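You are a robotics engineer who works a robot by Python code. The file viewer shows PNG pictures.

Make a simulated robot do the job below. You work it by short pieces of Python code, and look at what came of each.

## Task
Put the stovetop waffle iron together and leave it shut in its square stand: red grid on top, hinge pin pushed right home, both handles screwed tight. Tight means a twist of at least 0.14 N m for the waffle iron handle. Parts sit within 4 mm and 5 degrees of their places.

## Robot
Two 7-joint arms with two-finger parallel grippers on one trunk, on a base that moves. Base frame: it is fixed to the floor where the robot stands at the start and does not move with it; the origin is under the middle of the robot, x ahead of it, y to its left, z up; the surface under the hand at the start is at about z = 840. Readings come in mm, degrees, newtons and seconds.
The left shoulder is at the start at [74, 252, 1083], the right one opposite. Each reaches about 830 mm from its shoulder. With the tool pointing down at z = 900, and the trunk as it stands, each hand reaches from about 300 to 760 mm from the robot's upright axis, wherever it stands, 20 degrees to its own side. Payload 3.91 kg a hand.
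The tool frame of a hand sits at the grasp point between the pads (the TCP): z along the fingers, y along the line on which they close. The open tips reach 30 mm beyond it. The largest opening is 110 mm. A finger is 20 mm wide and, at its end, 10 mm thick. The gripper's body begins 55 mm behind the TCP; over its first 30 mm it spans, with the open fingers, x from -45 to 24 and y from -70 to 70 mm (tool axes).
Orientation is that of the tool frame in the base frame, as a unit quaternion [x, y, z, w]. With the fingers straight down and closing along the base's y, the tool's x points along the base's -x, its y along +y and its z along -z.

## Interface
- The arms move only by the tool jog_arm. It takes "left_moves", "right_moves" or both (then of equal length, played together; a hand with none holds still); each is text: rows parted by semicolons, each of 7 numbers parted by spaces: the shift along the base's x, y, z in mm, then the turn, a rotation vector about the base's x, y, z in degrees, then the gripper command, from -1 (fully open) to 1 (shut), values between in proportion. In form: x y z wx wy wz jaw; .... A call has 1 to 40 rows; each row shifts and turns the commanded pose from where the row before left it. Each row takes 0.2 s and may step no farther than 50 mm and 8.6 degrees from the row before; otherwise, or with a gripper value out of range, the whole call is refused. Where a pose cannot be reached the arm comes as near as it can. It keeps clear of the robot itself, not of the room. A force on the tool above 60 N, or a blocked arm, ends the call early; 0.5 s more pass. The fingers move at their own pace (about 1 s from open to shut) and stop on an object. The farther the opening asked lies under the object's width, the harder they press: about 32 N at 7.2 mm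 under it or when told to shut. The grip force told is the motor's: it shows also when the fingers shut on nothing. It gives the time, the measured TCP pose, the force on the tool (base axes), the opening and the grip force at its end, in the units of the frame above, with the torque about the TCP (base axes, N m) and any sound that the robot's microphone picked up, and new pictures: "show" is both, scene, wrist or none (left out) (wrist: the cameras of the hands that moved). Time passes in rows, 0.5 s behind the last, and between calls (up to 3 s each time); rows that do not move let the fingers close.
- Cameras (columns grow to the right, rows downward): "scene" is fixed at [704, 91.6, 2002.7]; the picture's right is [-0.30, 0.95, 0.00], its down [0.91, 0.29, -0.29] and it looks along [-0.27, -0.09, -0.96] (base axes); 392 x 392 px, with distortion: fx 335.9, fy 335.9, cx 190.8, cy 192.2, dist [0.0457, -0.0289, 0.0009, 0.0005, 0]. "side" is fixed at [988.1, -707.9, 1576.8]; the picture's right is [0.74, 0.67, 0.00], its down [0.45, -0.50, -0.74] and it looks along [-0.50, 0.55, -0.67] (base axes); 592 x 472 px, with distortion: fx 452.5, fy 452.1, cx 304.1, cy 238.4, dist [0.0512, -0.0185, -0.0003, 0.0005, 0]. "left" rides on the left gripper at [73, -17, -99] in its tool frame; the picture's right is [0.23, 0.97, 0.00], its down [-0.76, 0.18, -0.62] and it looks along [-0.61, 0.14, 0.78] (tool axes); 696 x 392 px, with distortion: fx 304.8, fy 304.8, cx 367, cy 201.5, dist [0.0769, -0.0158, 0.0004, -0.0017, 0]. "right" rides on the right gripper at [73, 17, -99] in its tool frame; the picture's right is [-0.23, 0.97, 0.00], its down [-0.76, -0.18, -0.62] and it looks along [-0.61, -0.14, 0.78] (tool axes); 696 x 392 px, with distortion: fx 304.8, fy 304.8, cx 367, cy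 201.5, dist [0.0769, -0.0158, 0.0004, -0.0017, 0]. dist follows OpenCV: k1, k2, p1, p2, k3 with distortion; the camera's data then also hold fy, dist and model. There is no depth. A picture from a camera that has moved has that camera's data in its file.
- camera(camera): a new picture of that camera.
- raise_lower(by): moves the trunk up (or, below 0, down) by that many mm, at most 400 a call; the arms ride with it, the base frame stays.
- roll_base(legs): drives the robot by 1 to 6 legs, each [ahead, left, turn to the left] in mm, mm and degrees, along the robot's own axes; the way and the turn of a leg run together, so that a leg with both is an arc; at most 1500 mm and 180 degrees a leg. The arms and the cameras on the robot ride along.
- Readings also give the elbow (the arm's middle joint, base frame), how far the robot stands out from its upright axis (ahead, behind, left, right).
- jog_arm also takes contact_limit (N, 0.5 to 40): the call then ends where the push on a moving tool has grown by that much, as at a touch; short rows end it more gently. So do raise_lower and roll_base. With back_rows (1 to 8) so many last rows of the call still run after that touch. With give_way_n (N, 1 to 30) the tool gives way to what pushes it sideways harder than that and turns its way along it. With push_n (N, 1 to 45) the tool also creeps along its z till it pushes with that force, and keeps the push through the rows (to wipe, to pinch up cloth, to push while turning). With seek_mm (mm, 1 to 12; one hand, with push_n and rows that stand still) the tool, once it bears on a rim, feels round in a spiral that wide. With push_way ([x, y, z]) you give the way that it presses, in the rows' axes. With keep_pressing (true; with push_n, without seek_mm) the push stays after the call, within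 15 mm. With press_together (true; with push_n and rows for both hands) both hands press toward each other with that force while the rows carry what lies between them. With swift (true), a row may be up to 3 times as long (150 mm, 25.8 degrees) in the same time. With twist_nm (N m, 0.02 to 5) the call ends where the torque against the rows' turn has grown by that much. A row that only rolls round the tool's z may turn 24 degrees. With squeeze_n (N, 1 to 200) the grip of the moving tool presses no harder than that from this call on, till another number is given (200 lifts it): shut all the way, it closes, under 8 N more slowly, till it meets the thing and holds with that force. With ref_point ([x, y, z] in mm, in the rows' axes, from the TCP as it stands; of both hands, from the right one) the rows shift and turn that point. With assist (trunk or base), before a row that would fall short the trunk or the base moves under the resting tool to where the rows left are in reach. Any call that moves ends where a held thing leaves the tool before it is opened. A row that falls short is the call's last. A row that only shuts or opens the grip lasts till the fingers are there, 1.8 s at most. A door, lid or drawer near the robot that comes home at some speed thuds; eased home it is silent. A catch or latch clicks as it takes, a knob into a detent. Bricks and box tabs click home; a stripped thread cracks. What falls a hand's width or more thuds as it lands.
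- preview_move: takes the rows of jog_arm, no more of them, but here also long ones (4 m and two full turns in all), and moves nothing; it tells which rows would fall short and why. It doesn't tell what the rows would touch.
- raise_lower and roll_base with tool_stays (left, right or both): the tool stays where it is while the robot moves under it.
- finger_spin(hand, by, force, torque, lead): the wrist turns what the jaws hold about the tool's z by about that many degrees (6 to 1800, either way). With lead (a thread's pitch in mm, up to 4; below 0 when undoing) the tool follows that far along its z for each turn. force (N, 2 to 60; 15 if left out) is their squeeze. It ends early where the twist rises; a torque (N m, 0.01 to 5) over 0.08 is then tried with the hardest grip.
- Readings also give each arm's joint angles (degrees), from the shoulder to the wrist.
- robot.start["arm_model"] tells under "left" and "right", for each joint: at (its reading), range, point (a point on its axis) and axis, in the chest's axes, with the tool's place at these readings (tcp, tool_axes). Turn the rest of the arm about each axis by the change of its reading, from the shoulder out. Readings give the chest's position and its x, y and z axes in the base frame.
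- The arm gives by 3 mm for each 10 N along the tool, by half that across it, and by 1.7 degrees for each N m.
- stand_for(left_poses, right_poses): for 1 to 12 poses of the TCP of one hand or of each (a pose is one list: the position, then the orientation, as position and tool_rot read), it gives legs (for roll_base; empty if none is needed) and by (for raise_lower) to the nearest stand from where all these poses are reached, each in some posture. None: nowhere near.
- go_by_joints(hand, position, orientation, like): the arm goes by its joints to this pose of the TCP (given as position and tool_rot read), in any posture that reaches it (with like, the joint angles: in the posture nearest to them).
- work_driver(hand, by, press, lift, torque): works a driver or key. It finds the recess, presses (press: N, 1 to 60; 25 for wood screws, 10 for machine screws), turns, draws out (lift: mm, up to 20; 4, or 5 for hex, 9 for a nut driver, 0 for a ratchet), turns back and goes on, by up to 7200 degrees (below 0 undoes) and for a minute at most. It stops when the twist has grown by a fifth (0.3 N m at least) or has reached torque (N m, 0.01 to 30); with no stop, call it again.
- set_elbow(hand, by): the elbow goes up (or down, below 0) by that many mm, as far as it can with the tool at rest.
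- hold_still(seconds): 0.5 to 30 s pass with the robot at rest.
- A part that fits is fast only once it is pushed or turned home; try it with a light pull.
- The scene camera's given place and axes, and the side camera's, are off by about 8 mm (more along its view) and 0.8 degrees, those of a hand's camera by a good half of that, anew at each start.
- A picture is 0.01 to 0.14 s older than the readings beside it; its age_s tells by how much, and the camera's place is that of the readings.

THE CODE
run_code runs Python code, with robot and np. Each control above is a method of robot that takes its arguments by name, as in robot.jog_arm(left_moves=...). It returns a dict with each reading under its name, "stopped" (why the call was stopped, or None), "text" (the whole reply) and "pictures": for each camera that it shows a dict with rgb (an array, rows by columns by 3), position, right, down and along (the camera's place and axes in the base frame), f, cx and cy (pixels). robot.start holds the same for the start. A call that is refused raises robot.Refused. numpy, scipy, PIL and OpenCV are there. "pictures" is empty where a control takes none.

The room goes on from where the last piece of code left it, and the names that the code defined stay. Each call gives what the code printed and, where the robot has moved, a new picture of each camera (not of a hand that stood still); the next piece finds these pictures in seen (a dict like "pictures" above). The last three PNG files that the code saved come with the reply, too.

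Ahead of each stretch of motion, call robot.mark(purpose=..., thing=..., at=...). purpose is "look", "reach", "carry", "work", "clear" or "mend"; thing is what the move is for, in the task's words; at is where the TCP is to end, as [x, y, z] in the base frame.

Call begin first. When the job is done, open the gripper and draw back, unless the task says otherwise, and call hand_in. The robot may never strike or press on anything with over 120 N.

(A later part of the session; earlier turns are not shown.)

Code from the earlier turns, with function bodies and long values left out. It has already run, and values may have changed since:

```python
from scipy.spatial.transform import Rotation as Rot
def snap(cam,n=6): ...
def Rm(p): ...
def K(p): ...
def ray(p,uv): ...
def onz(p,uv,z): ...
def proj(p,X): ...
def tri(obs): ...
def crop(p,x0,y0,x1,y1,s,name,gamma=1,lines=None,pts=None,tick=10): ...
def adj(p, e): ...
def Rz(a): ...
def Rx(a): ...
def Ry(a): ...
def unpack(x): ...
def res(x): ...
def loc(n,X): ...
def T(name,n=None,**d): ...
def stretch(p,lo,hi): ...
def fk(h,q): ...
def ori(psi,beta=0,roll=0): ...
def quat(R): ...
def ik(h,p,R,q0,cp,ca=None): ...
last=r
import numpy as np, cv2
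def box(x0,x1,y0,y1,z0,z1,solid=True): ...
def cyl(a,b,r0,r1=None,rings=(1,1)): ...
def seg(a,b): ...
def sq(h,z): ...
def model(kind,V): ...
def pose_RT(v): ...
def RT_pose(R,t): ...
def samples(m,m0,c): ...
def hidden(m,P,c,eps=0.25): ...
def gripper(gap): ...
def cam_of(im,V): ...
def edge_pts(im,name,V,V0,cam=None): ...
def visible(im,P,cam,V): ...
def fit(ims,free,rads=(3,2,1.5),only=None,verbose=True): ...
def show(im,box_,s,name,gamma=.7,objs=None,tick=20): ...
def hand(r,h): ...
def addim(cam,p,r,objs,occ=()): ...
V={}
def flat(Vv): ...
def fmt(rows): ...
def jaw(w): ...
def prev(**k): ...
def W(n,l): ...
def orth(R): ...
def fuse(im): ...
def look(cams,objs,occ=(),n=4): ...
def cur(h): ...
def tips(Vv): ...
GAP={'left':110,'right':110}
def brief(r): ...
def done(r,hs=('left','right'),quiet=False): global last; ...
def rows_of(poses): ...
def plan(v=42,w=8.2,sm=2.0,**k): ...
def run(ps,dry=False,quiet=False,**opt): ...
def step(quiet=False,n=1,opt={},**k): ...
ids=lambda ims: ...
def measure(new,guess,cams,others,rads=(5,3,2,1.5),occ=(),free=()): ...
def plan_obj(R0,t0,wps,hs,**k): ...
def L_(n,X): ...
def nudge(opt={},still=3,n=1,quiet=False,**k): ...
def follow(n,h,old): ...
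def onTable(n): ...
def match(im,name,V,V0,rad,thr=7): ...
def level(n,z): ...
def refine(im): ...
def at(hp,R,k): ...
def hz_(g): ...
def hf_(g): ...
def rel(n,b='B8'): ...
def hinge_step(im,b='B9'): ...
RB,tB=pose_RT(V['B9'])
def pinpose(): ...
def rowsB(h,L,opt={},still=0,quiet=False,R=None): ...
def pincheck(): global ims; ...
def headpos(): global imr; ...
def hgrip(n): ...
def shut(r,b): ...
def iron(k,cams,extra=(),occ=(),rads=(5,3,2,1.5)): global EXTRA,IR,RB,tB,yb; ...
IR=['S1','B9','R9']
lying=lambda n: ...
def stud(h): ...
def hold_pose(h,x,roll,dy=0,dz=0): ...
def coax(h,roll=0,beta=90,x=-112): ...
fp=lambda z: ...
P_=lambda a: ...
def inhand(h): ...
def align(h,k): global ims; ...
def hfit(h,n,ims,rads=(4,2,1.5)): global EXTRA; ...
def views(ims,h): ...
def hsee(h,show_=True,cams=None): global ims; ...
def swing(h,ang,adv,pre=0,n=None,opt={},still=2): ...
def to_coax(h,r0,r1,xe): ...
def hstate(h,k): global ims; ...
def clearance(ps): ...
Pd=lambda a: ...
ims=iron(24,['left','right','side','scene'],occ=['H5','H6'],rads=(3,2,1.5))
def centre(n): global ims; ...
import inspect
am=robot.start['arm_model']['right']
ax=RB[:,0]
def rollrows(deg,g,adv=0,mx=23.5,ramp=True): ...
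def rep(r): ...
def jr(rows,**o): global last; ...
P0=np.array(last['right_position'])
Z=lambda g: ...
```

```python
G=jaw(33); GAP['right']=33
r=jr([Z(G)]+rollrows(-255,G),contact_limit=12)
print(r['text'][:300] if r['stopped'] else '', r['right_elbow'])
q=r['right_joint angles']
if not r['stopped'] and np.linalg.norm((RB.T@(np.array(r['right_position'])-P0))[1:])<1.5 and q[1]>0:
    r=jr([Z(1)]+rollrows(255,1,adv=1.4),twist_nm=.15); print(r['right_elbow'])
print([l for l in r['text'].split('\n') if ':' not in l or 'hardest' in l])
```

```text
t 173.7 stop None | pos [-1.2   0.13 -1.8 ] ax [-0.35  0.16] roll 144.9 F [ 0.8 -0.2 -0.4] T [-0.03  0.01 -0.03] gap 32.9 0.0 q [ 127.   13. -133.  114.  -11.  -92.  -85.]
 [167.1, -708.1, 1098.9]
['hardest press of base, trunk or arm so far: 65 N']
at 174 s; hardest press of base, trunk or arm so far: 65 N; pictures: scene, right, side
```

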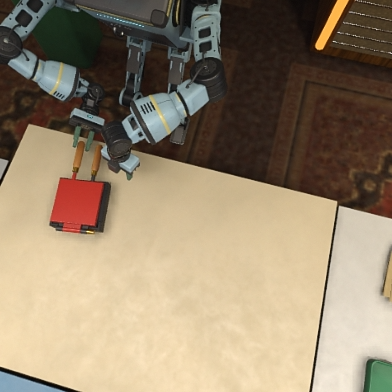

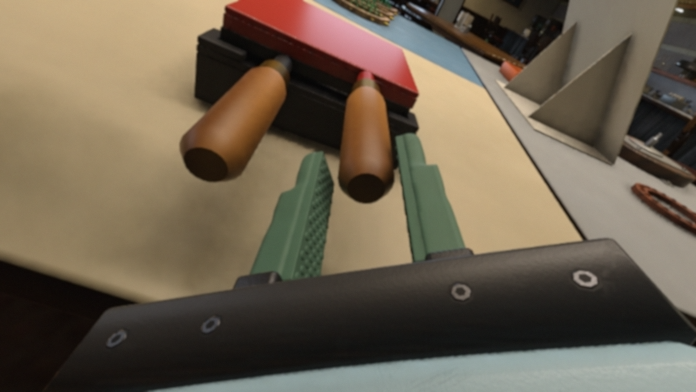

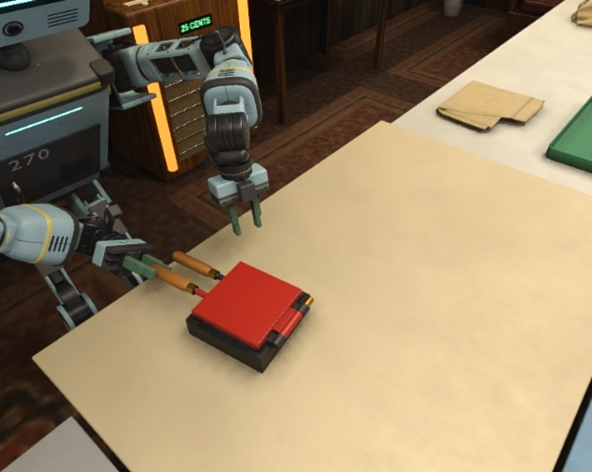

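```python
e=centre('H6'); print(cur('right')[0], last['right_position']); print(last['text'])
```

```text
i139le/S25:62,0.13 i139le/B25:14,0.41 i139le/R25:58,0.20 i139le/H5:81,0.13 i139le/H6:48,0.19 i140si/S25:128,0.07 i140si/B25:43,0.08 i140si/R25:166,0.17 i140si/H5:125,0.07 i140si/H6:105,0.26 i141sc/S25:128,0.12 i141sc/B25:61,0.18 i141sc/R25:143,0.19 i141sc/H5:74,0.19 i141sc/H6:111,0.29

H5 [ 433.33 -359.42  885.29   40.03   -0.08   10.74] +- [0.4  0.23 0.29 0.01 0.28 0.23]
seen [ 7.66  0.33 -0.65] [-92.34   0.55  -0.79]
i139le/S25:62,0.13 i139le/B25:14,0.39 i139le/R25:57,0.19 i139le/H5:81,0.11 i139le/H6:49,0.14 i140si/S25:128,0.07 i140si/B25:43,0.08 i140si/R25:166,0.16 i140si/H5:125,0.06 i140si/H6:102,0.07 i141sc/S25:128,0.12 i141sc/B25:61,0.18 i141sc/R25:141,0.19 i141sc/H5:74,0.20 i141sc/H6:111,0.13

H6 [ 444.13 -419.77  899.31   56.86   -0.22   11.08] +- [0.31 0.27 0.27 0.01 0.36 0.34]
seen [ 6.95 -0.51 -0.12] [-93.05  -0.91  -0.51]
i138ri/H5:122,0.20 i138ri/H6:119,0.31

grip point - handle [-2.34  0.47 -2.61] axis [100.    -0.55  -0.16]
[ 325.92 -442.27  896.35] [326.0, -441.5, 898.6]
clock: 173.7
left_position: [403.9, -245.5, 954.6]
left_tool_rot: [0.13, 0.988, -0.012, 0.088]
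left_ft_force: [-0.7, 0.1, -0.1]
left_torque: [-0.01, 0.01, 0.01]
left_finger_gap: 38.0
left_grasp_force: 0.1
left_joint angles: [138.4, 24.8, -109.6, 74.5, -76.7, 74.5, -148.2]
left_elbow: [139.0, -37.6, 1170.8]
right_position: [326.0, -441.5, 898.6]
right_tool_rot: [0.651, 0.274, 0.692, 0.151]
right_ft_force: [0.8, 0.0, -0.4]
right_torque: [-0.03, 0.01, -0.03]
right_finger_gap: 32.9
right_grasp_force: 0.0
right_joint angles: [127.3, 12.8, -132.7, 114.1, -10.8, -92.2, -85.1]
right_elbow: [167.1, -708.1, 1098.9]
right joints allow a turn about the tool's z of: [360.0, -100.0]
trunk travel left (down, up): [-347.0, 167.0]
robot x, y, heading: [-235.8, -404.7, -0.0]
stands out: [679.0, 307.0, 444.0, 374.0]
chest position: [-181.2, -404.3, 1094.8]
chest axes: [[0.8584, 0.0014, -0.513], [-0.0017, 1.0, -0.0001], [0.513, 0.0009, 0.8584]]
hardest press of base, trunk or arm so far: 65 N
stops so far: 1
at 174 s; hardest press of base, trunk or arm so far: 65 N; pictures: a.png, b.png
```

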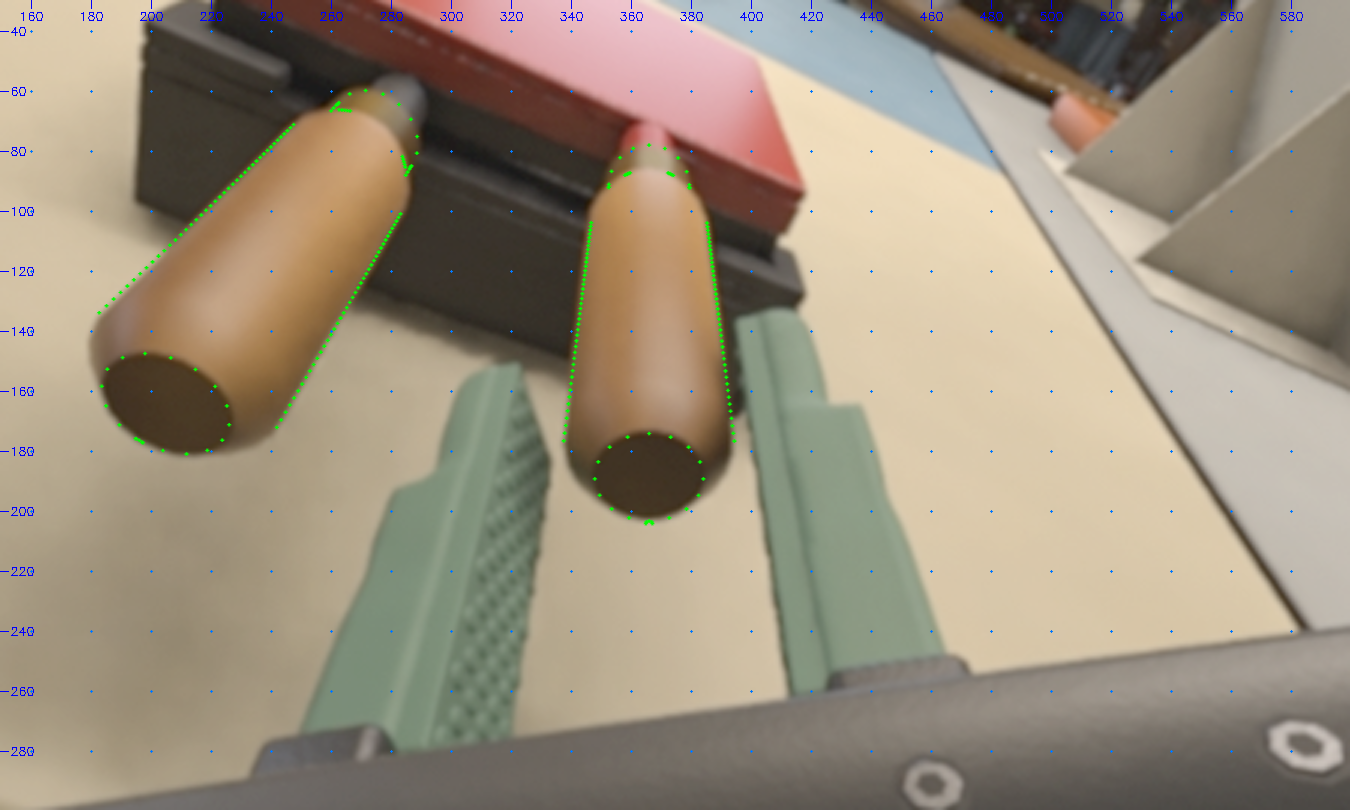

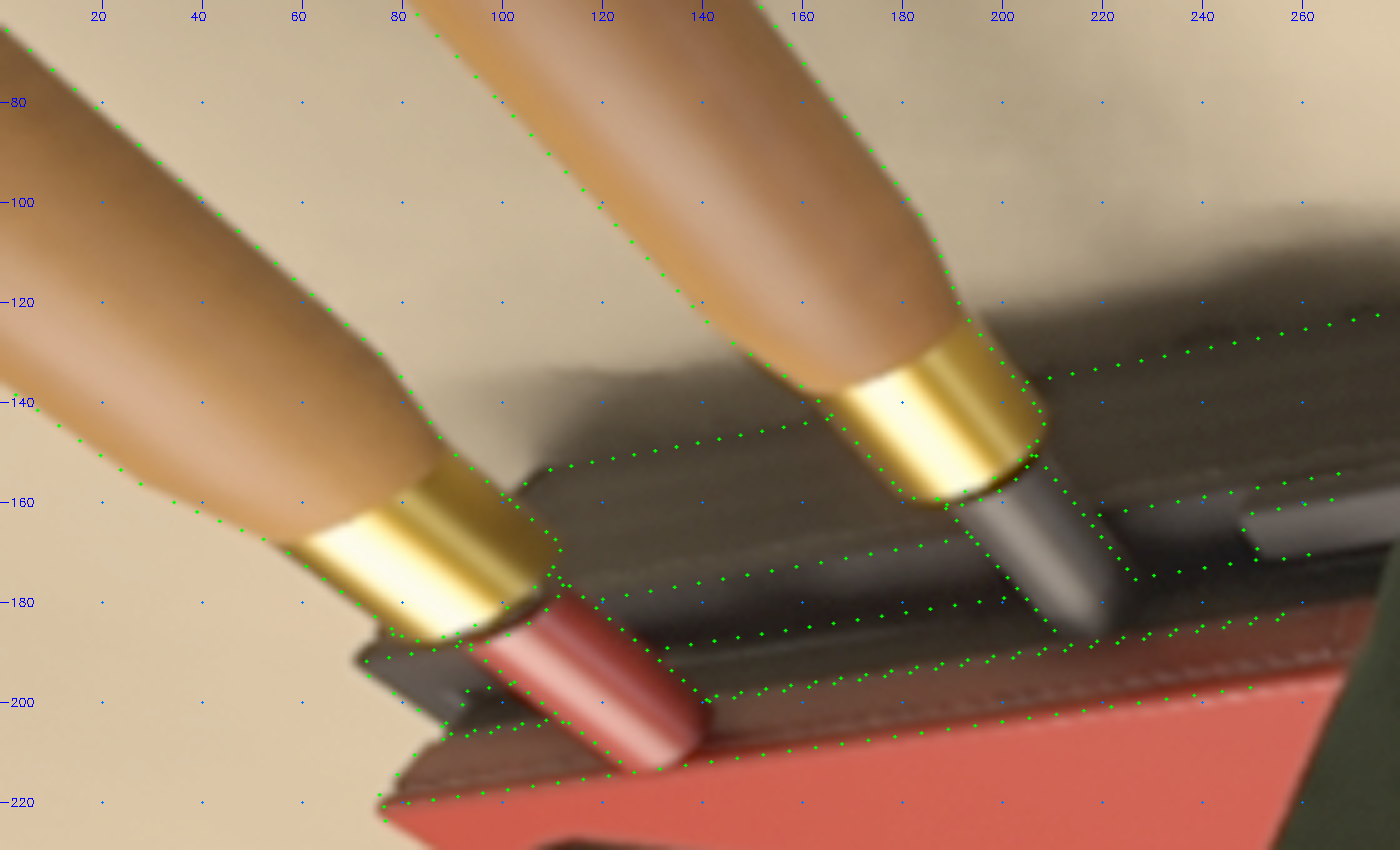

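```python
r=jr([np.r_[RB@[1.4,-.2,1.9],0,0,0,G],Z(1)])
r=jr(rollrows(255,1,adv=0.6),twist_nm=.15); print(r['right_elbow'])
```

```text
t 175.4 stop None | pos [-0.16  0.23  1.1 ] ax [-0.21  0.03] roll 144.9 F [ 0.2 -0.1 -0.1] T [-0.01  0.01  0.03] gap 23.9 9.8 q [ 127.   14. -131.  114.  -11.  -92.  -87.]
t 178.3 stop None | pos [ 4.16 -2.73  0.9 ] ax [0.48 0.16] roll 40.0 F [ 1.2  0.7 -0.7] T [ 0.02  0.06 -0.01] gap 23.9 10.1 q [ 59.  18. -55. 114. -38. -57. 103.]
[3.7, -736.9, 807.9]
at 178 s; hardest press of base, trunk or arm so far: 65 N; pictures: scene, right, side
```

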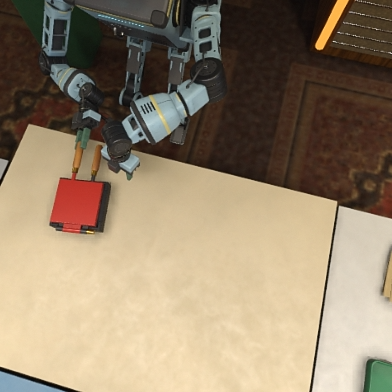

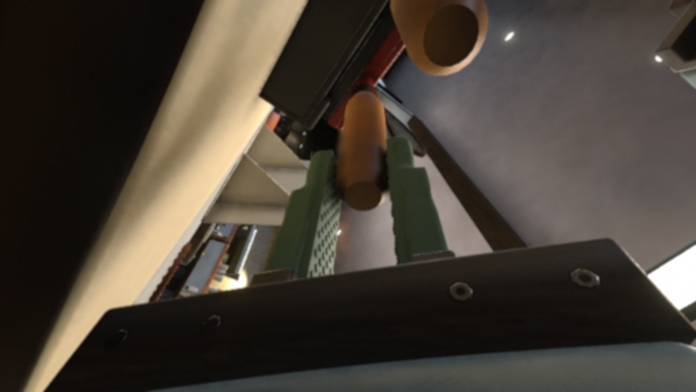

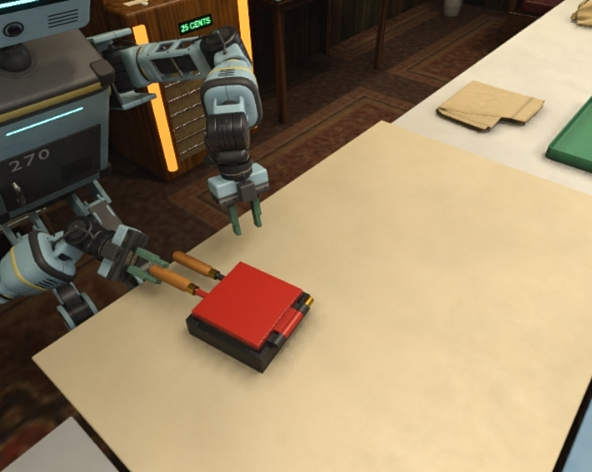

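```python
hstate('right',26); print(IR,[np.round(V[k],2) for k in IR]); print(last['text'])
```

```text
i142le/S26:56,0.12 i142le/B26:17,0.57 i142le/R26:57,0.30 i143si/S26:129,0.08 i143si/B26:35,0.19 i143si/R26:176,0.10 i144sc/S26:124,0.11 i144sc/B26:69,0.23 i144sc/R26:157,0.15

S26 [ 541.3  -368.94  839.32   -0.      0.     11.68] +- [0.19 0.17 0.05 0.02 0.02 0.12]
B26 [ 541.65 -369.73  879.86   -0.     -0.     11.01] +- [0.32 0.29 0.18 0.02 0.02 0.17]
R26 [ 542.24 -370.26  905.92 -180.      0.03   11.3 ] +- [0.19 0.17 0.17 0.05 0.05 0.12]
[array([-0.1 , -0.34,  0.25, -0.04, -0.  , -0.07])]
i142le/S26:55,0.10 i142le/B26:17,0.58 i142le/R26:55,0.33 i142le/H6:50,0.11 i143si/S26:129,0.08 i143si/B26:35,0.20 i143si/R26:161,0.10 i143si/H6:91,0.11 i144sc/S26:127,0.11 i144sc/B26:69,0.22 i144sc/R26:150,0.15 i144sc/H6:88,0.11

H6 [ 446.63 -420.04  900.08   56.86    0.17   11.43] +- [0.29 0.29 0.3  0.01 0.4  0.4 ]
seen [ 7.49 -0.08  0.4 ] [-92.51  -0.31   0.7 ]
hand [-109.67   -0.4     1.62] [100.     0.08   0.28]
['S26', 'B26', 'R26'] [array([ 541.3 , -368.94,  839.32,   -0.  ,    0.  ,   11.68]), array([ 541.65, -369.73,  879.86,   -0.  ,   -0.  ,   11.01]), array([ 542.24, -370.26,  905.92, -180.  ,    0.03,   11.3 ])]
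clock: 178.3
left_position: [404.1, -245.5, 954.8]
left_tool_rot: [0.13, 0.988, -0.012, 0.088]
left_ft_force: [0.3, 0.0, -0.4]
left_torque: [-0.03, 0.03, 0.0]
left_finger_gap: 38.0
left_grasp_force: 0.1
left_joint angles: [138.5, 24.8, -109.5, 74.5, -76.7, 74.6, -148.3]
left_elbow: [137.9, -36.5, 1170.5]
right_position: [331.8, -443.3, 901.3]
right_tool_rot: [0.175, 0.684, 0.307, 0.638]
right_ft_force: [1.0, 0.9, -0.7]
right_torque: [0.01, 0.06, -0.01]
right_finger_gap: 23.9
right_grasp_force: 10.1
right_joint angles: [59.1, 18.4, -54.9, 114.1, -38.3, -56.9, 103.0]
right_elbow: [3.7, -736.9, 807.9]
right joints allow a turn about the tool's z of: [110.0, -360.0]
trunk travel left (down, up): [-347.0, 167.0]
robot x, y, heading: [-235.8, -404.7, -0.0]
stands out: [679.0, 307.0, 444.0, 404.0]
chest position: [-181.2, -405.1, 1093.8]
chest axes: [[0.8577, 0.0015, -0.5141], [-0.0017, 1.0, 0.0], [0.5141, 0.0009, 0.8577]]
hardest press of base, trunk or arm so far: 65 N
stops so far: 1
at 178 s; hardest press of base, trunk or arm so far: 65 N; pictures: a.png, b.png
```

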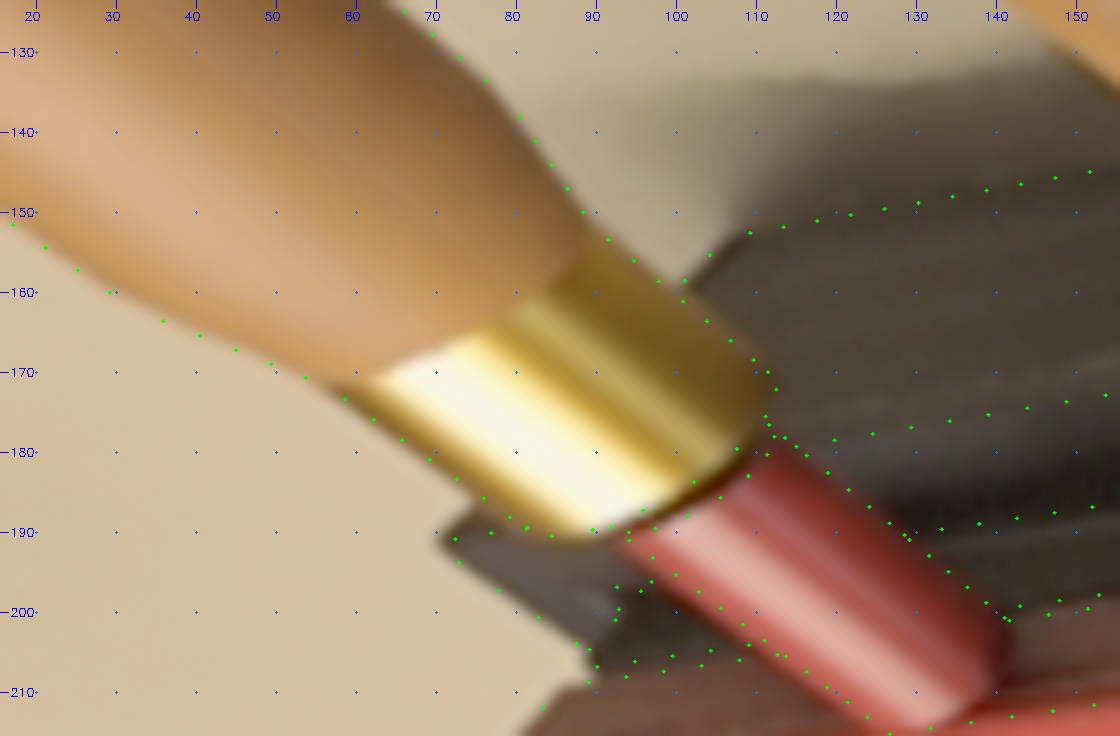

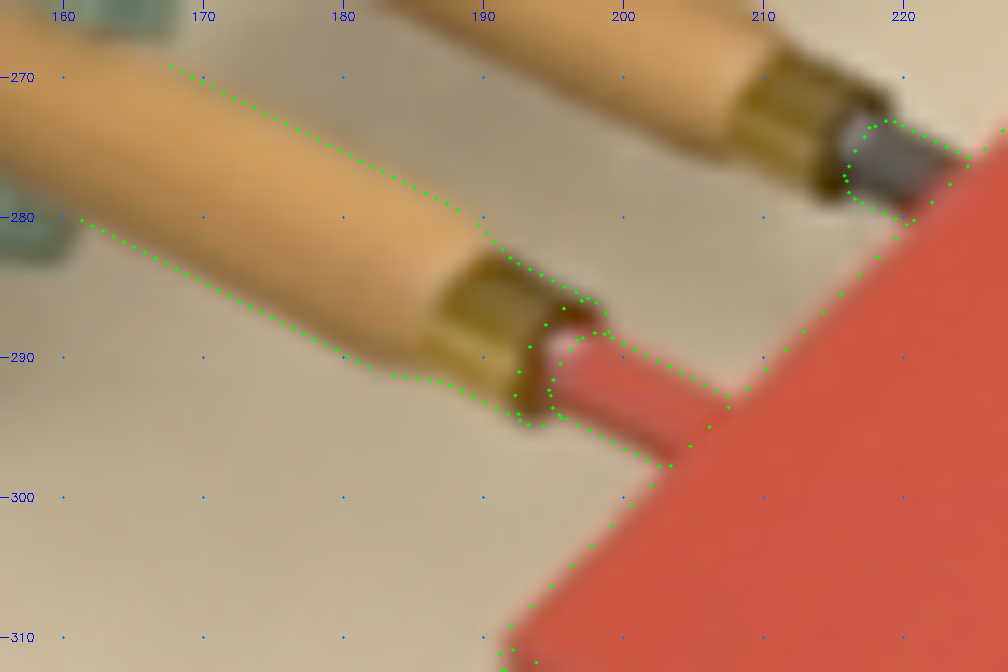

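```python
def stroke(deg,shift=(0,0,0),adv=0,tw=.15,fwd=None,mx=23.5):
    rows=rollrows(-deg,G); s=RB@np.array(shift,float)/len(rows)
    for x in rows: x[:3]+=s
    r=jr([Z(G)]+rows,contact_limit=12)
    if r['stopped']: return r
    r=jr([Z(1)]+rollrows(fwd or deg,1,adv=adv,mx=mx),twist_nm=tw); print('   elbow',r['right_elbow'],r.get('sound'))
    return r
r=stroke(235,(0,.5,-.7))
```

```text
t 181.4 stop None | pos [3.51 0.23 1.  ] ax [-0.22  0.43] roll 164.7 F [ 1.2 -0.7 -0.8] T [ 0.01  0.02 -0.04] gap 33.3 0.0 q [ 119.   19. -122.  114.  -18.  -89.  -76.]
t 185.2 stop None | pos [ 3.55 -0.08  0.9 ] ax [0.08 0.18] roll 40.3 F [3.2 0.5 2.4] T [-0.06 -0.04  0.05] gap 24.1 9.8 q [ 59.  18. -55. 114. -39. -57. 104.]
   elbow [4.9, -739.3, 803.9] None
at 185 s; hardest press of base, trunk or arm so far: 65 N; pictures: scene, side
```

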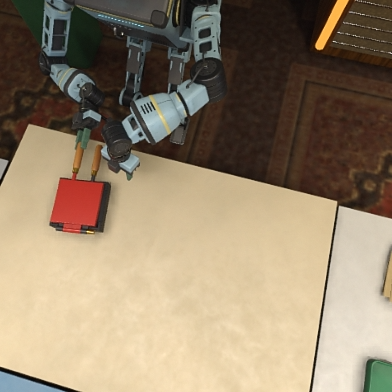

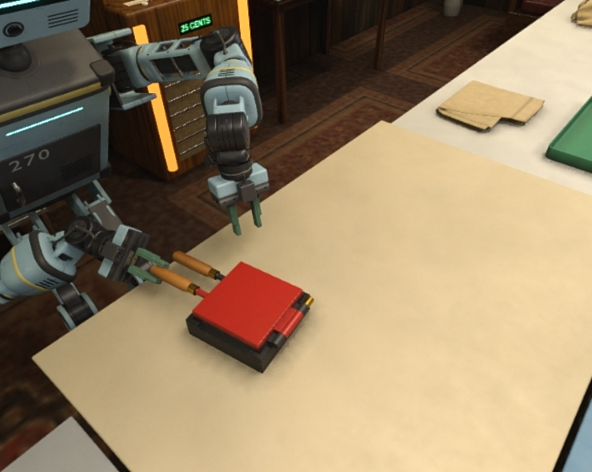

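```python
hstate('right',27); print(last['right_torque'],last['chest position'])
```

```text
i145le/S27:60,0.10 i145le/B27:19,0.27 i145le/R27:54,0.24 i146si/S27:131,0.08 i146si/B27:36,0.10 i146si/R27:149,0.10 i147sc/S27:130,0.11 i147sc/B27:68,0.16 i147sc/R27:146,0.13

S27 [ 541.31 -368.96  839.32   -0.      0.     11.71] +- [0.19 0.17 0.05 0.02 0.02 0.12]
B27 [ 541.57 -369.35  879.63   -0.     -0.     10.97] +- [0.31 0.27 0.18 0.02 0.02 0.16]
R27 [ 542.17 -369.55  905.68 -180.      0.02   11.22] +- [0.2  0.18 0.17 0.05 0.05 0.13]
[array([-0.1 , -0.25,  0.3 , -0.03, -0.02, -0.05])]
i145le/S27:61,0.11 i145le/B27:18,0.23 i145le/R27:52,0.25 i145le/H6:46,0.07 i146si/S27:131,0.08 i146si/B27:38,0.12 i146si/R27:141,0.09 i146si/H6:93,0.13 i147sc/S27:130,0.10 i147sc/B27:69,0.17 i147sc/R27:140,0.14 i147sc/H6:89,0.15

H6 [ 447.09 -419.01  899.52   56.86   -0.33   11.34] +- [0.46 0.3  0.29 0.01 0.38 0.39]
seen [ 8.12 -0.02  0.11] [-91.88  -0.23  -0.47]
hand [-110.28    1.24    1.88] [100.    -0.22   0.31]
[-0.05, -0.05, 0.05] [-181.5, -403.8, 1092.6]
at 185 s; hardest press of base, trunk or arm so far: 65 N; pictures: a.png, b.png
```

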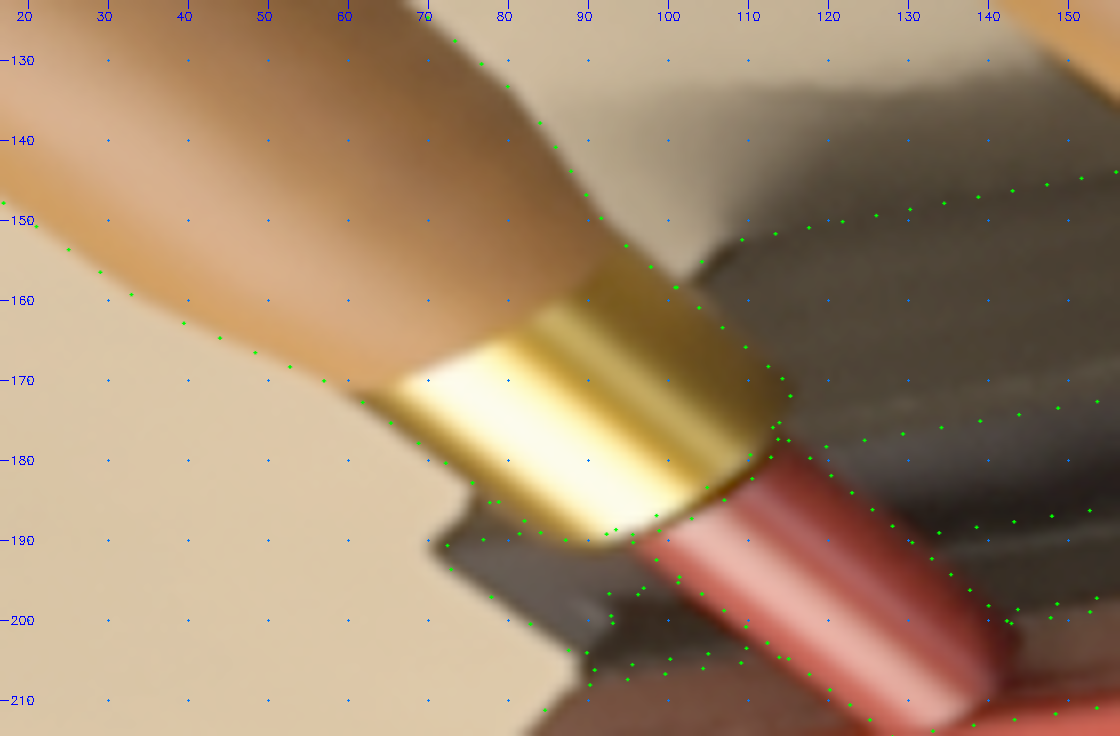

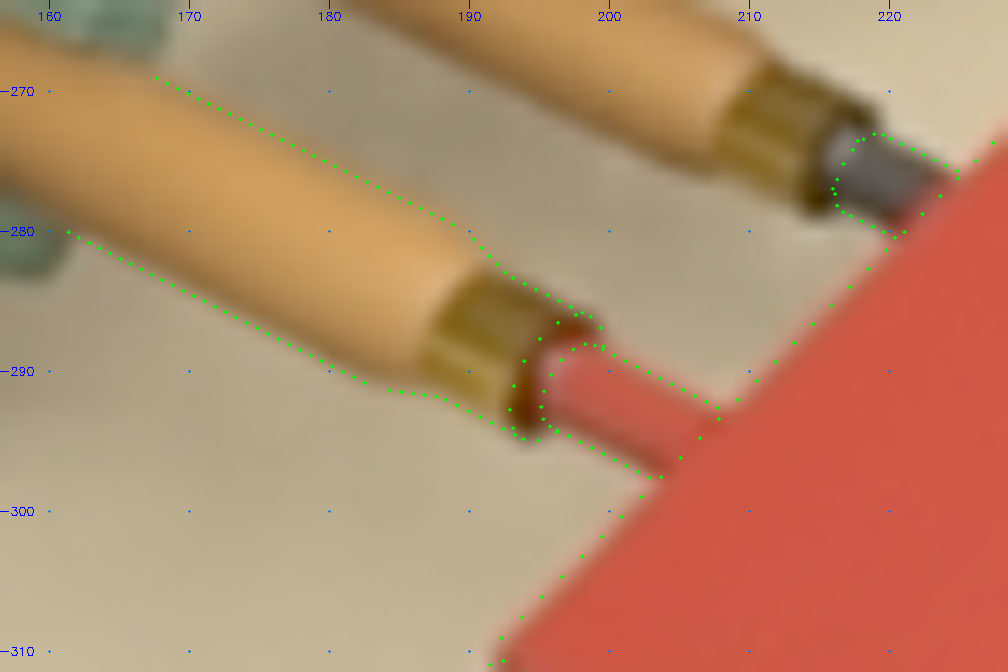

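```python
for i in range(3):
    r=stroke(235,(-.5,0,.3 if i==0 else 0),adv=.8)
    F=RB.T@np.array(r['right_ft_force']); T=RB.T@np.array(r['right_torque'])
    if r['stopped'] or np.linalg.norm(F)>7 or T[0]<-.1 or r['right_joint angles'][1]<5: break
print(r['text'][:400])
```

```text
t 189.1 stop None | pos [ 2.08 -0.81  1.6 ] ax [-0.16 -0.05] roll 164.8 F [ 0.4  0.3 -0.1] T [ 0.02 -0.01 -0.01] gap 33.3 0.0 q [ 119.   20. -122.  114.  -17.  -89.  -77.]
t 192.4 stop None | pos [ 4.1 -0.9  0.5] ax [-0.06  0.18] roll 40.1 F [-1.   0.1  2.2] T [-0.04 -0.12  0.11] gap 24.3 9.4 q [ 59.  18. -54. 114. -39. -57. 103.]
   elbow [5.2, -735.0, 805.5] None
t 195.6 stop None | pos [ 3.99 -0.98  0.8 ] ax [-0.14  0.19] roll 164.8 F [ 0.2 -0.6  0.4] T [-0.05 -0.    0.  ] gap 33.2 0.2 q [ 119.   20. -122.  114.  -18.  -88.  -77.]
t 198.9 stop None | pos [ 5.73 -0.91 -0.5 ] ax [0.21 0.35] roll 39.9 F [-0.2  1.1  2.8] T [-0.01  0.01  0.02] gap 24.4 10.0 q [ 59.  18. -55. 114. -39. -56. 103.]
   elbow [4.0, -735.7, 804.1] None
t 202.1 stop None | pos [ 5.73 -0.91 -0.7 ] ax [-0.44  0.41] roll 164.9 F [ 0.  -0.   0.4] T [-0.01  0.03 -0.04] gap 33.4 0.2 q [ 118.   20. -122.  113.  -18.  -89.  -77.]
t 206.1 stop None | pos [ 4.64 -1.31  0.3 ] ax [0.24 0.29] roll 40.1 F [ 0.2  0.2 -0.7] T [ 0.    0.01 -0.02] gap 24.2 9.5 q [ 59.  18. -54. 114. -38. -56. 103.]
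   elbow [4.6, -734.1, 805.6] None
clock: 206.1
left_position: [403.9, -245.6, 954.9]
left_tool_rot: [0.13, 0.988, -0.012, 0.088]
left_ft_force: [-0.5, -0.7, -0.2]
left_torque: [-0.01, 0.03, -0.03]
left_finger_gap: 38.0
left_grasp_force: 0.1
left_joint angles: [138.6, 24.8, -109.5, 74.5, -76.6, 74.6, -148.2]
left_elbow: [138.1, -34.3, 1166.3]
right_position: [332.0, -441.8, 900.7]
right_tool_rot: [0.176, 0.683, 0.307, 0.639]
right_
at 206 s; hardest press of base, trunk or arm so far: 65 N; pictures: scene, side
```

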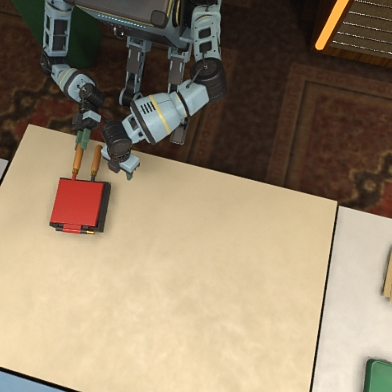

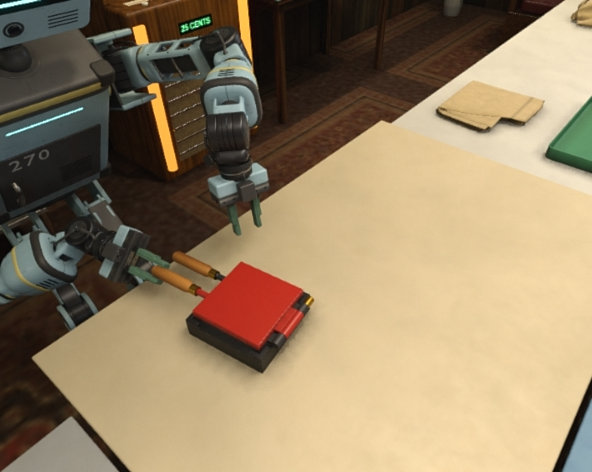

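```python
hstate('right',28)
```

```text
i148le/S28:63,0.09 i148le/B28:15,0.24 i148le/R28:51,0.25 i149si/S28:132,0.07 i149si/B28:37,0.14 i149si/R28:152,0.09 i150sc/S28:136,0.11 i150sc/B28:64,0.21 i150sc/R28:145,0.16

S28 [ 541.3  -368.99  839.33   -0.      0.     11.71] +- [0.19 0.17 0.05 0.02 0.02 0.12]
B28 [ 542.17 -369.38  879.6    -0.     -0.     11.13] +- [0.34 0.28 0.18 0.02 0.02 0.17]
R28 [ 542.96 -369.31  905.64 -180.      0.02   11.32] +- [0.2  0.18 0.17 0.05 0.05 0.13]
[array([-0.12, -0.26,  0.22, -0.03, -0.01, -0.04])]
i148le/S28:62,0.09 i148le/B28:16,0.20 i148le/R28:51,0.22 i148le/H6:50,0.09 i149si/S28:132,0.07 i149si/B28:36,0.14 i149si/R28:145,0.08 i149si/H6:96,0.17 i150sc/S28:135,0.11 i150sc/B28:64,0.21 i150sc/R28:135,0.15 i150sc/H6:91,0.09

H6 [ 450.43 -418.3   899.6    56.86   -0.31   11.66] +- [0.35 0.28 0.29 0.01 0.36 0.37]
seen [10.65  0.13  0.22] [-89.34  -0.45  -0.32]
hand [-110.08    0.34    1.33] [100.    -0.2    0.51]
at 206 s; hardest press of base, trunk or arm so far: 65 N; pictures: a.png, b.png
```

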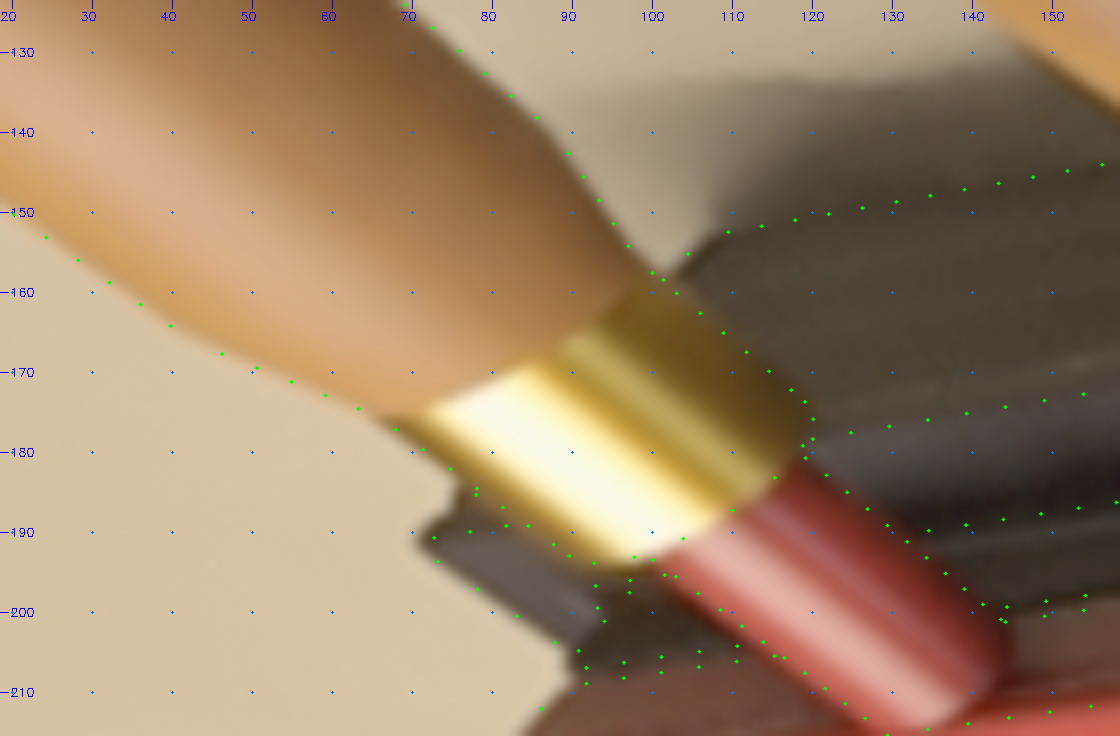

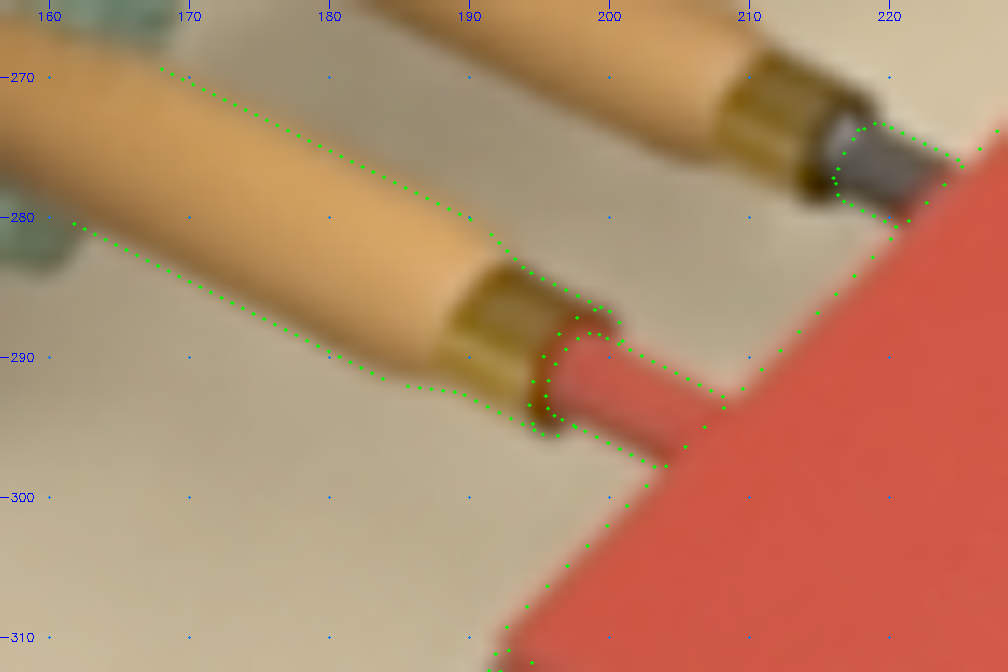

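```python
r=stroke(235,(-.8,0,0),adv=.6,tw=.12,mx=14)
print(r['text'][:200])
```

```text
t 209.0 stop None | pos [ 3.71 -1.85 -1.2 ] ax [-0.47  0.21] roll 164.8 F [-0.6 -0.4  0.3] T [-0.01 -0.02 -0.01] gap 33.1 0.1 q [ 119.   20. -122.  114.  -18.  -89.  -76.]
t 212.2 stop stopped in row 11 (right hand): the torque grew by the amount asked; the commanded pose is now the measured one | pos [ 5.2  -1.53 -0.2 ] ax [-0.46  0.21] roll -91.4 F [ 0.4  0.5 -1.5] T [0.05 0.01 0.03] gap 24.3 9.6 q [ 92.  27. -92. 114. -31. -77.   2.]
   elbow [105.2, -782.4, 937.3] None
clock: 212.2
left_position: [403.9, -245.4, 955.2]
left_tool_rot: [0.13, 0.988, -0.012, 0.088]
left_ft_force: [-0.2, 0.6, 1.0]
left_torque: [-0.02, 0.01, -0.02]
left_finger_gap: 38.0
left_grasp_force:
at 212 s; hardest press of base, trunk or arm so far: 65 N; pictures: scene, right, side
```

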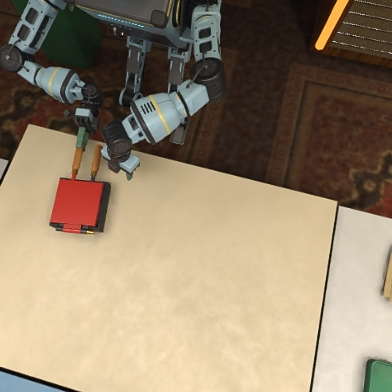

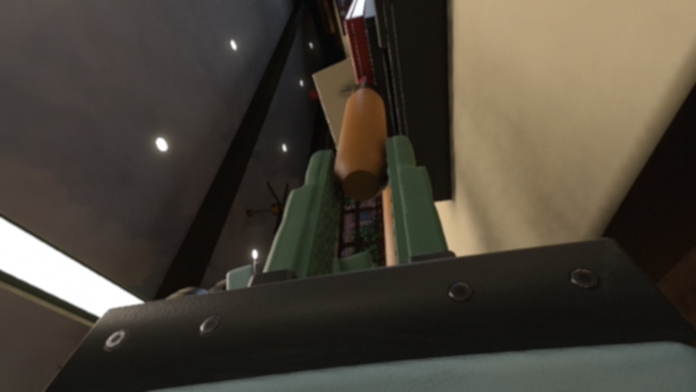

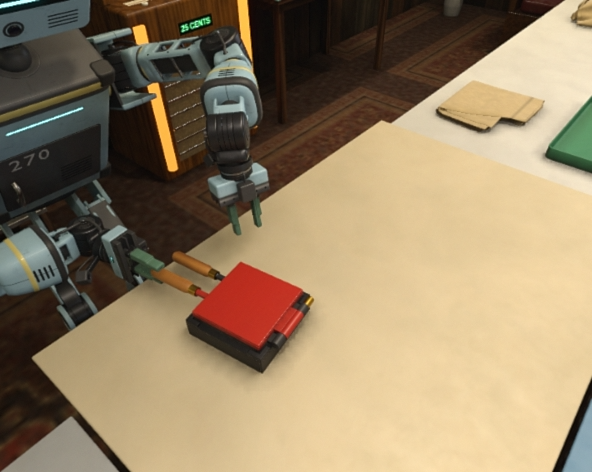

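```python
r=jr([Z(1),Z(1)]+[np.r_[0,0,0,ax*.8,1]]*30,twist_nm=.24,squeeze_n=20)
```

```text
t 217.1 stop stopped in row 17 (right hand): the torque grew by the amount asked; the commanded pose is now the measured one | pos [ 5.2  -2.55  1.  ] ax [-0.44  0.13] roll -81.3 F [0.6 0.9 0.4] T [ 0.1  -0.03  0.02] gap 23.9 17.9 q [ 89.  28. -89. 114. -31. -76.  10.]
at 217 s; hardest press of base, trunk or arm so far: 65 N; pictures: scene, right, side
```

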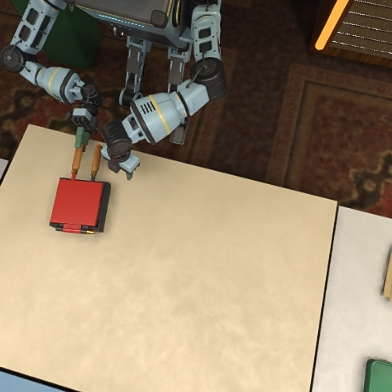

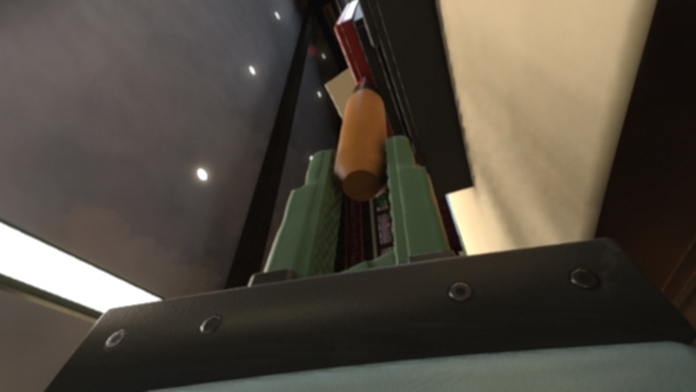

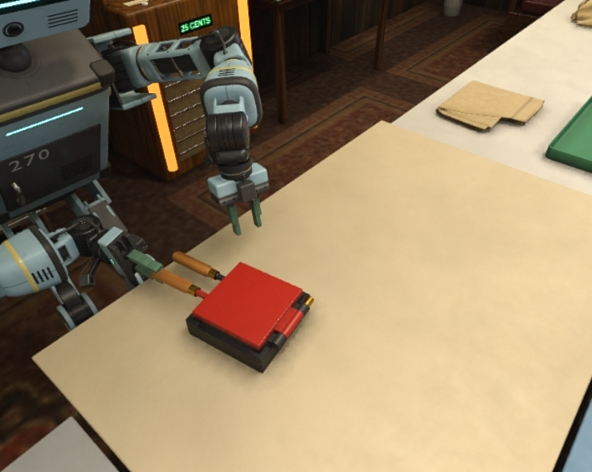

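```python
def snug(target=.22,d=1.5,nmax=8):
    for i in range(nmax):
        r=jr([np.r_[0,0,0,ax*d/2,1]]*2+[Z(1)]*2)
        T=RB.T@np.array(r['right_torque'])
        if T[0]<-target or r['stopped'] or 'crack' in r['text']: break
    return r
r=snug(); print(r['text'])
```

```text
t 218.0 stop None | pos [ 5.21 -3.06  1.  ] ax [-0.41 -0.13] roll -80.3 F [0.3 0.5 3. ] T [-0.22 -0.06  0.01] gap 23.5 17.5 q [ 89.  28. -88. 114. -31. -75.  10.]
t 218.9 stop None | pos [ 5.22 -2.46  1.1 ] ax [-0.55 -0.26] roll -78.5 F [-0.2 -1.4  2.9] T [-0.21 -0.02 -0.04] gap 23.5 18.3 q [ 88.  27. -88. 114. -31. -75.  12.]
t 219.8 stop None | pos [ 5.28 -2.16  1.1 ] ax [-0.55 -0.15] roll -77.2 F [ 0.3 -0.8  2.7] T [-0.19 -0.01 -0.01] gap 24.0 18.8 q [ 88.  27. -87. 114. -32. -75.  12.]
t 220.7 stop None | pos [ 5.6  -2.12  2.  ] ax [-0.48 -0.16] roll -75.6 F [ 3.2 -0.1  3.2] T [-0.21  0.    0.01] gap 24.0 17.9 q [ 87.  27. -87. 114. -32. -75.  14.]
t 221.6 stop None | pos [ 5.6  -2.63  2.2 ] ax [-0.2  -0.34] roll -74.3 F [0.4 0.3 1.7] T [-0.15  0.01  0.05] gap 23.9 18.6 q [ 87.  28. -86. 114. -32. -74.  15.]
t 222.5 stop None | pos [ 4.89 -3.61  1.2 ] ax [-0.19 -0.19] roll -72.6 F [0.3 1.  3.3] T [-0.11 -0.04  0.02] gap 24.1 18.1 q [ 87.  28. -86. 114. -32. -74.  16.]
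t 223.4 stop None | pos [ 4.89 -3.61  1.  ] ax [-0.36 -0.13] roll -71.1 F [-0.3 -1.2  2.9] T [-0.16  0.02  0.02] gap 24.1 18.6 q [ 86.  27. -85. 114. -32. -74.  17.]
t 224.3 stop None | pos [ 4.95 -3.83  1.2 ] ax [-0.53 -0.25] roll -69.5 F [-1.6 -0.7  1.7] T [-0.19  0.02 -0.01] gap 24.1 17.9 q [ 86.  27. -84. 114. -32. -74.  18.]
clock: 224.3
left_position: [403.7, -244.9, 954.9]
left_tool_rot: [0.13, 0.988, -0.012, 0.088]
left_ft_force: [-0.2, 0.5, -0.5]
left_mean force: [-0.06, -0.07, 0.07]
left_torque: [-0.05, -0.06, -0.01]
left_finger_gap: 38.0
left_grasp_force: 0.1
left_joint angles: [138.6, 24.8, -109.5, 74.5, -76.6, 74.6, -148.3]
left_elbow: [137.3, -38.0, 1166.5]
right_position: [332.8, -444.2, 901.6]
right_tool_rot: [-0.456, 0.542, -0.347, 0.614]
right_ft_force: [-1.4, -1.0, 1.7]
right_mean force: [-1.88, 0.03, 1.53]
right_torque: [-0.19, -0.02, -0.01]
right_finger_gap: 24.1
right_grasp_force: 17.9
right_joint angles: [85.7, 27.4, -84.5, 113.9, -32.0, -73.8, 18.1]
right_elbow: [90.7, -783.7, 907.6]
right joints allow a turn about the tool's z of: [220.0, -250.0]
trunk travel left (down, up): [-347.0, 167.0]
robot x, y, heading: [-235.8, -404.7, -0.0]
stands out: [679.0, 307.0, 444.0, 440.0]
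chest position: [-182.3, -404.3, 1093.8]
chest axes: [[0.8579, 0.0014, -0.5138], [-0.0017, 1.0, 0.0], [0.5138, 0.0008, 0.8579]]
hardest press of base, trunk or arm so far: 65 N
stops so far: 1
at 224 s; hardest press of base, trunk or arm so far: 65 N; pictures: scene, right, side
```

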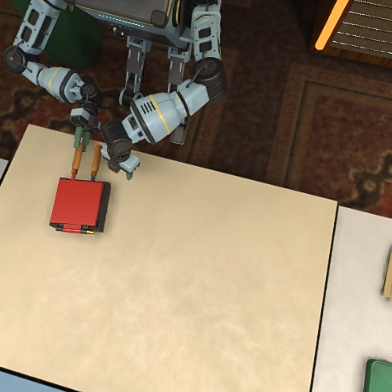

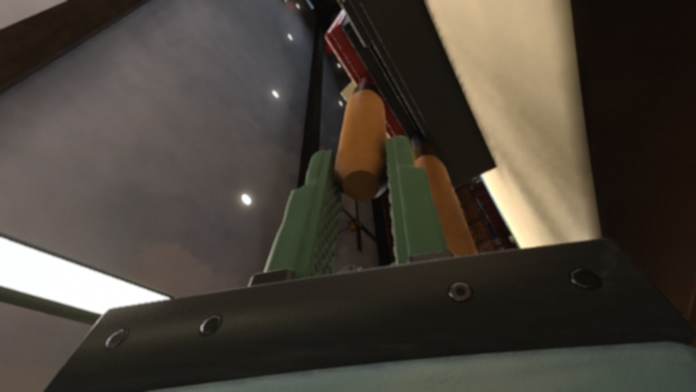

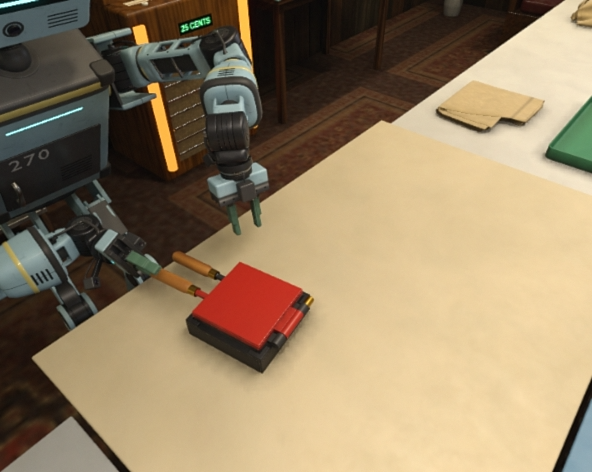

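```python
r=jr([Z(1)]+[np.r_[0,0,-.1,ax*1.,1]]*4+[Z(1)],squeeze_n=29)
def tq(n=6):
    o=[]
    for i in range(n):
        c=robot.camera(camera='right')
        if 'right_torque' in c: o.append((RB.T@np.array(c['right_torque']))[0])
    return np.round(o,2)
print(tq(), [l for l in r['text'].split('\n') if 'sound' in l or 'crack' in l])
```

```text
t 225.6 stop None | pos [ 5.03 -3.44  0.7 ] ax [-0.51 -0.02] roll -65.9 F [-1.3 -1.6  3.5] T [-0.26  0.04 -0.01] gap 23.8 30.9 q [ 85.  27. -84. 114. -33. -74.  22.]
[] []
at 226 s; hardest press of base, trunk or arm so far: 65 N; pictures: scene, right, side
```

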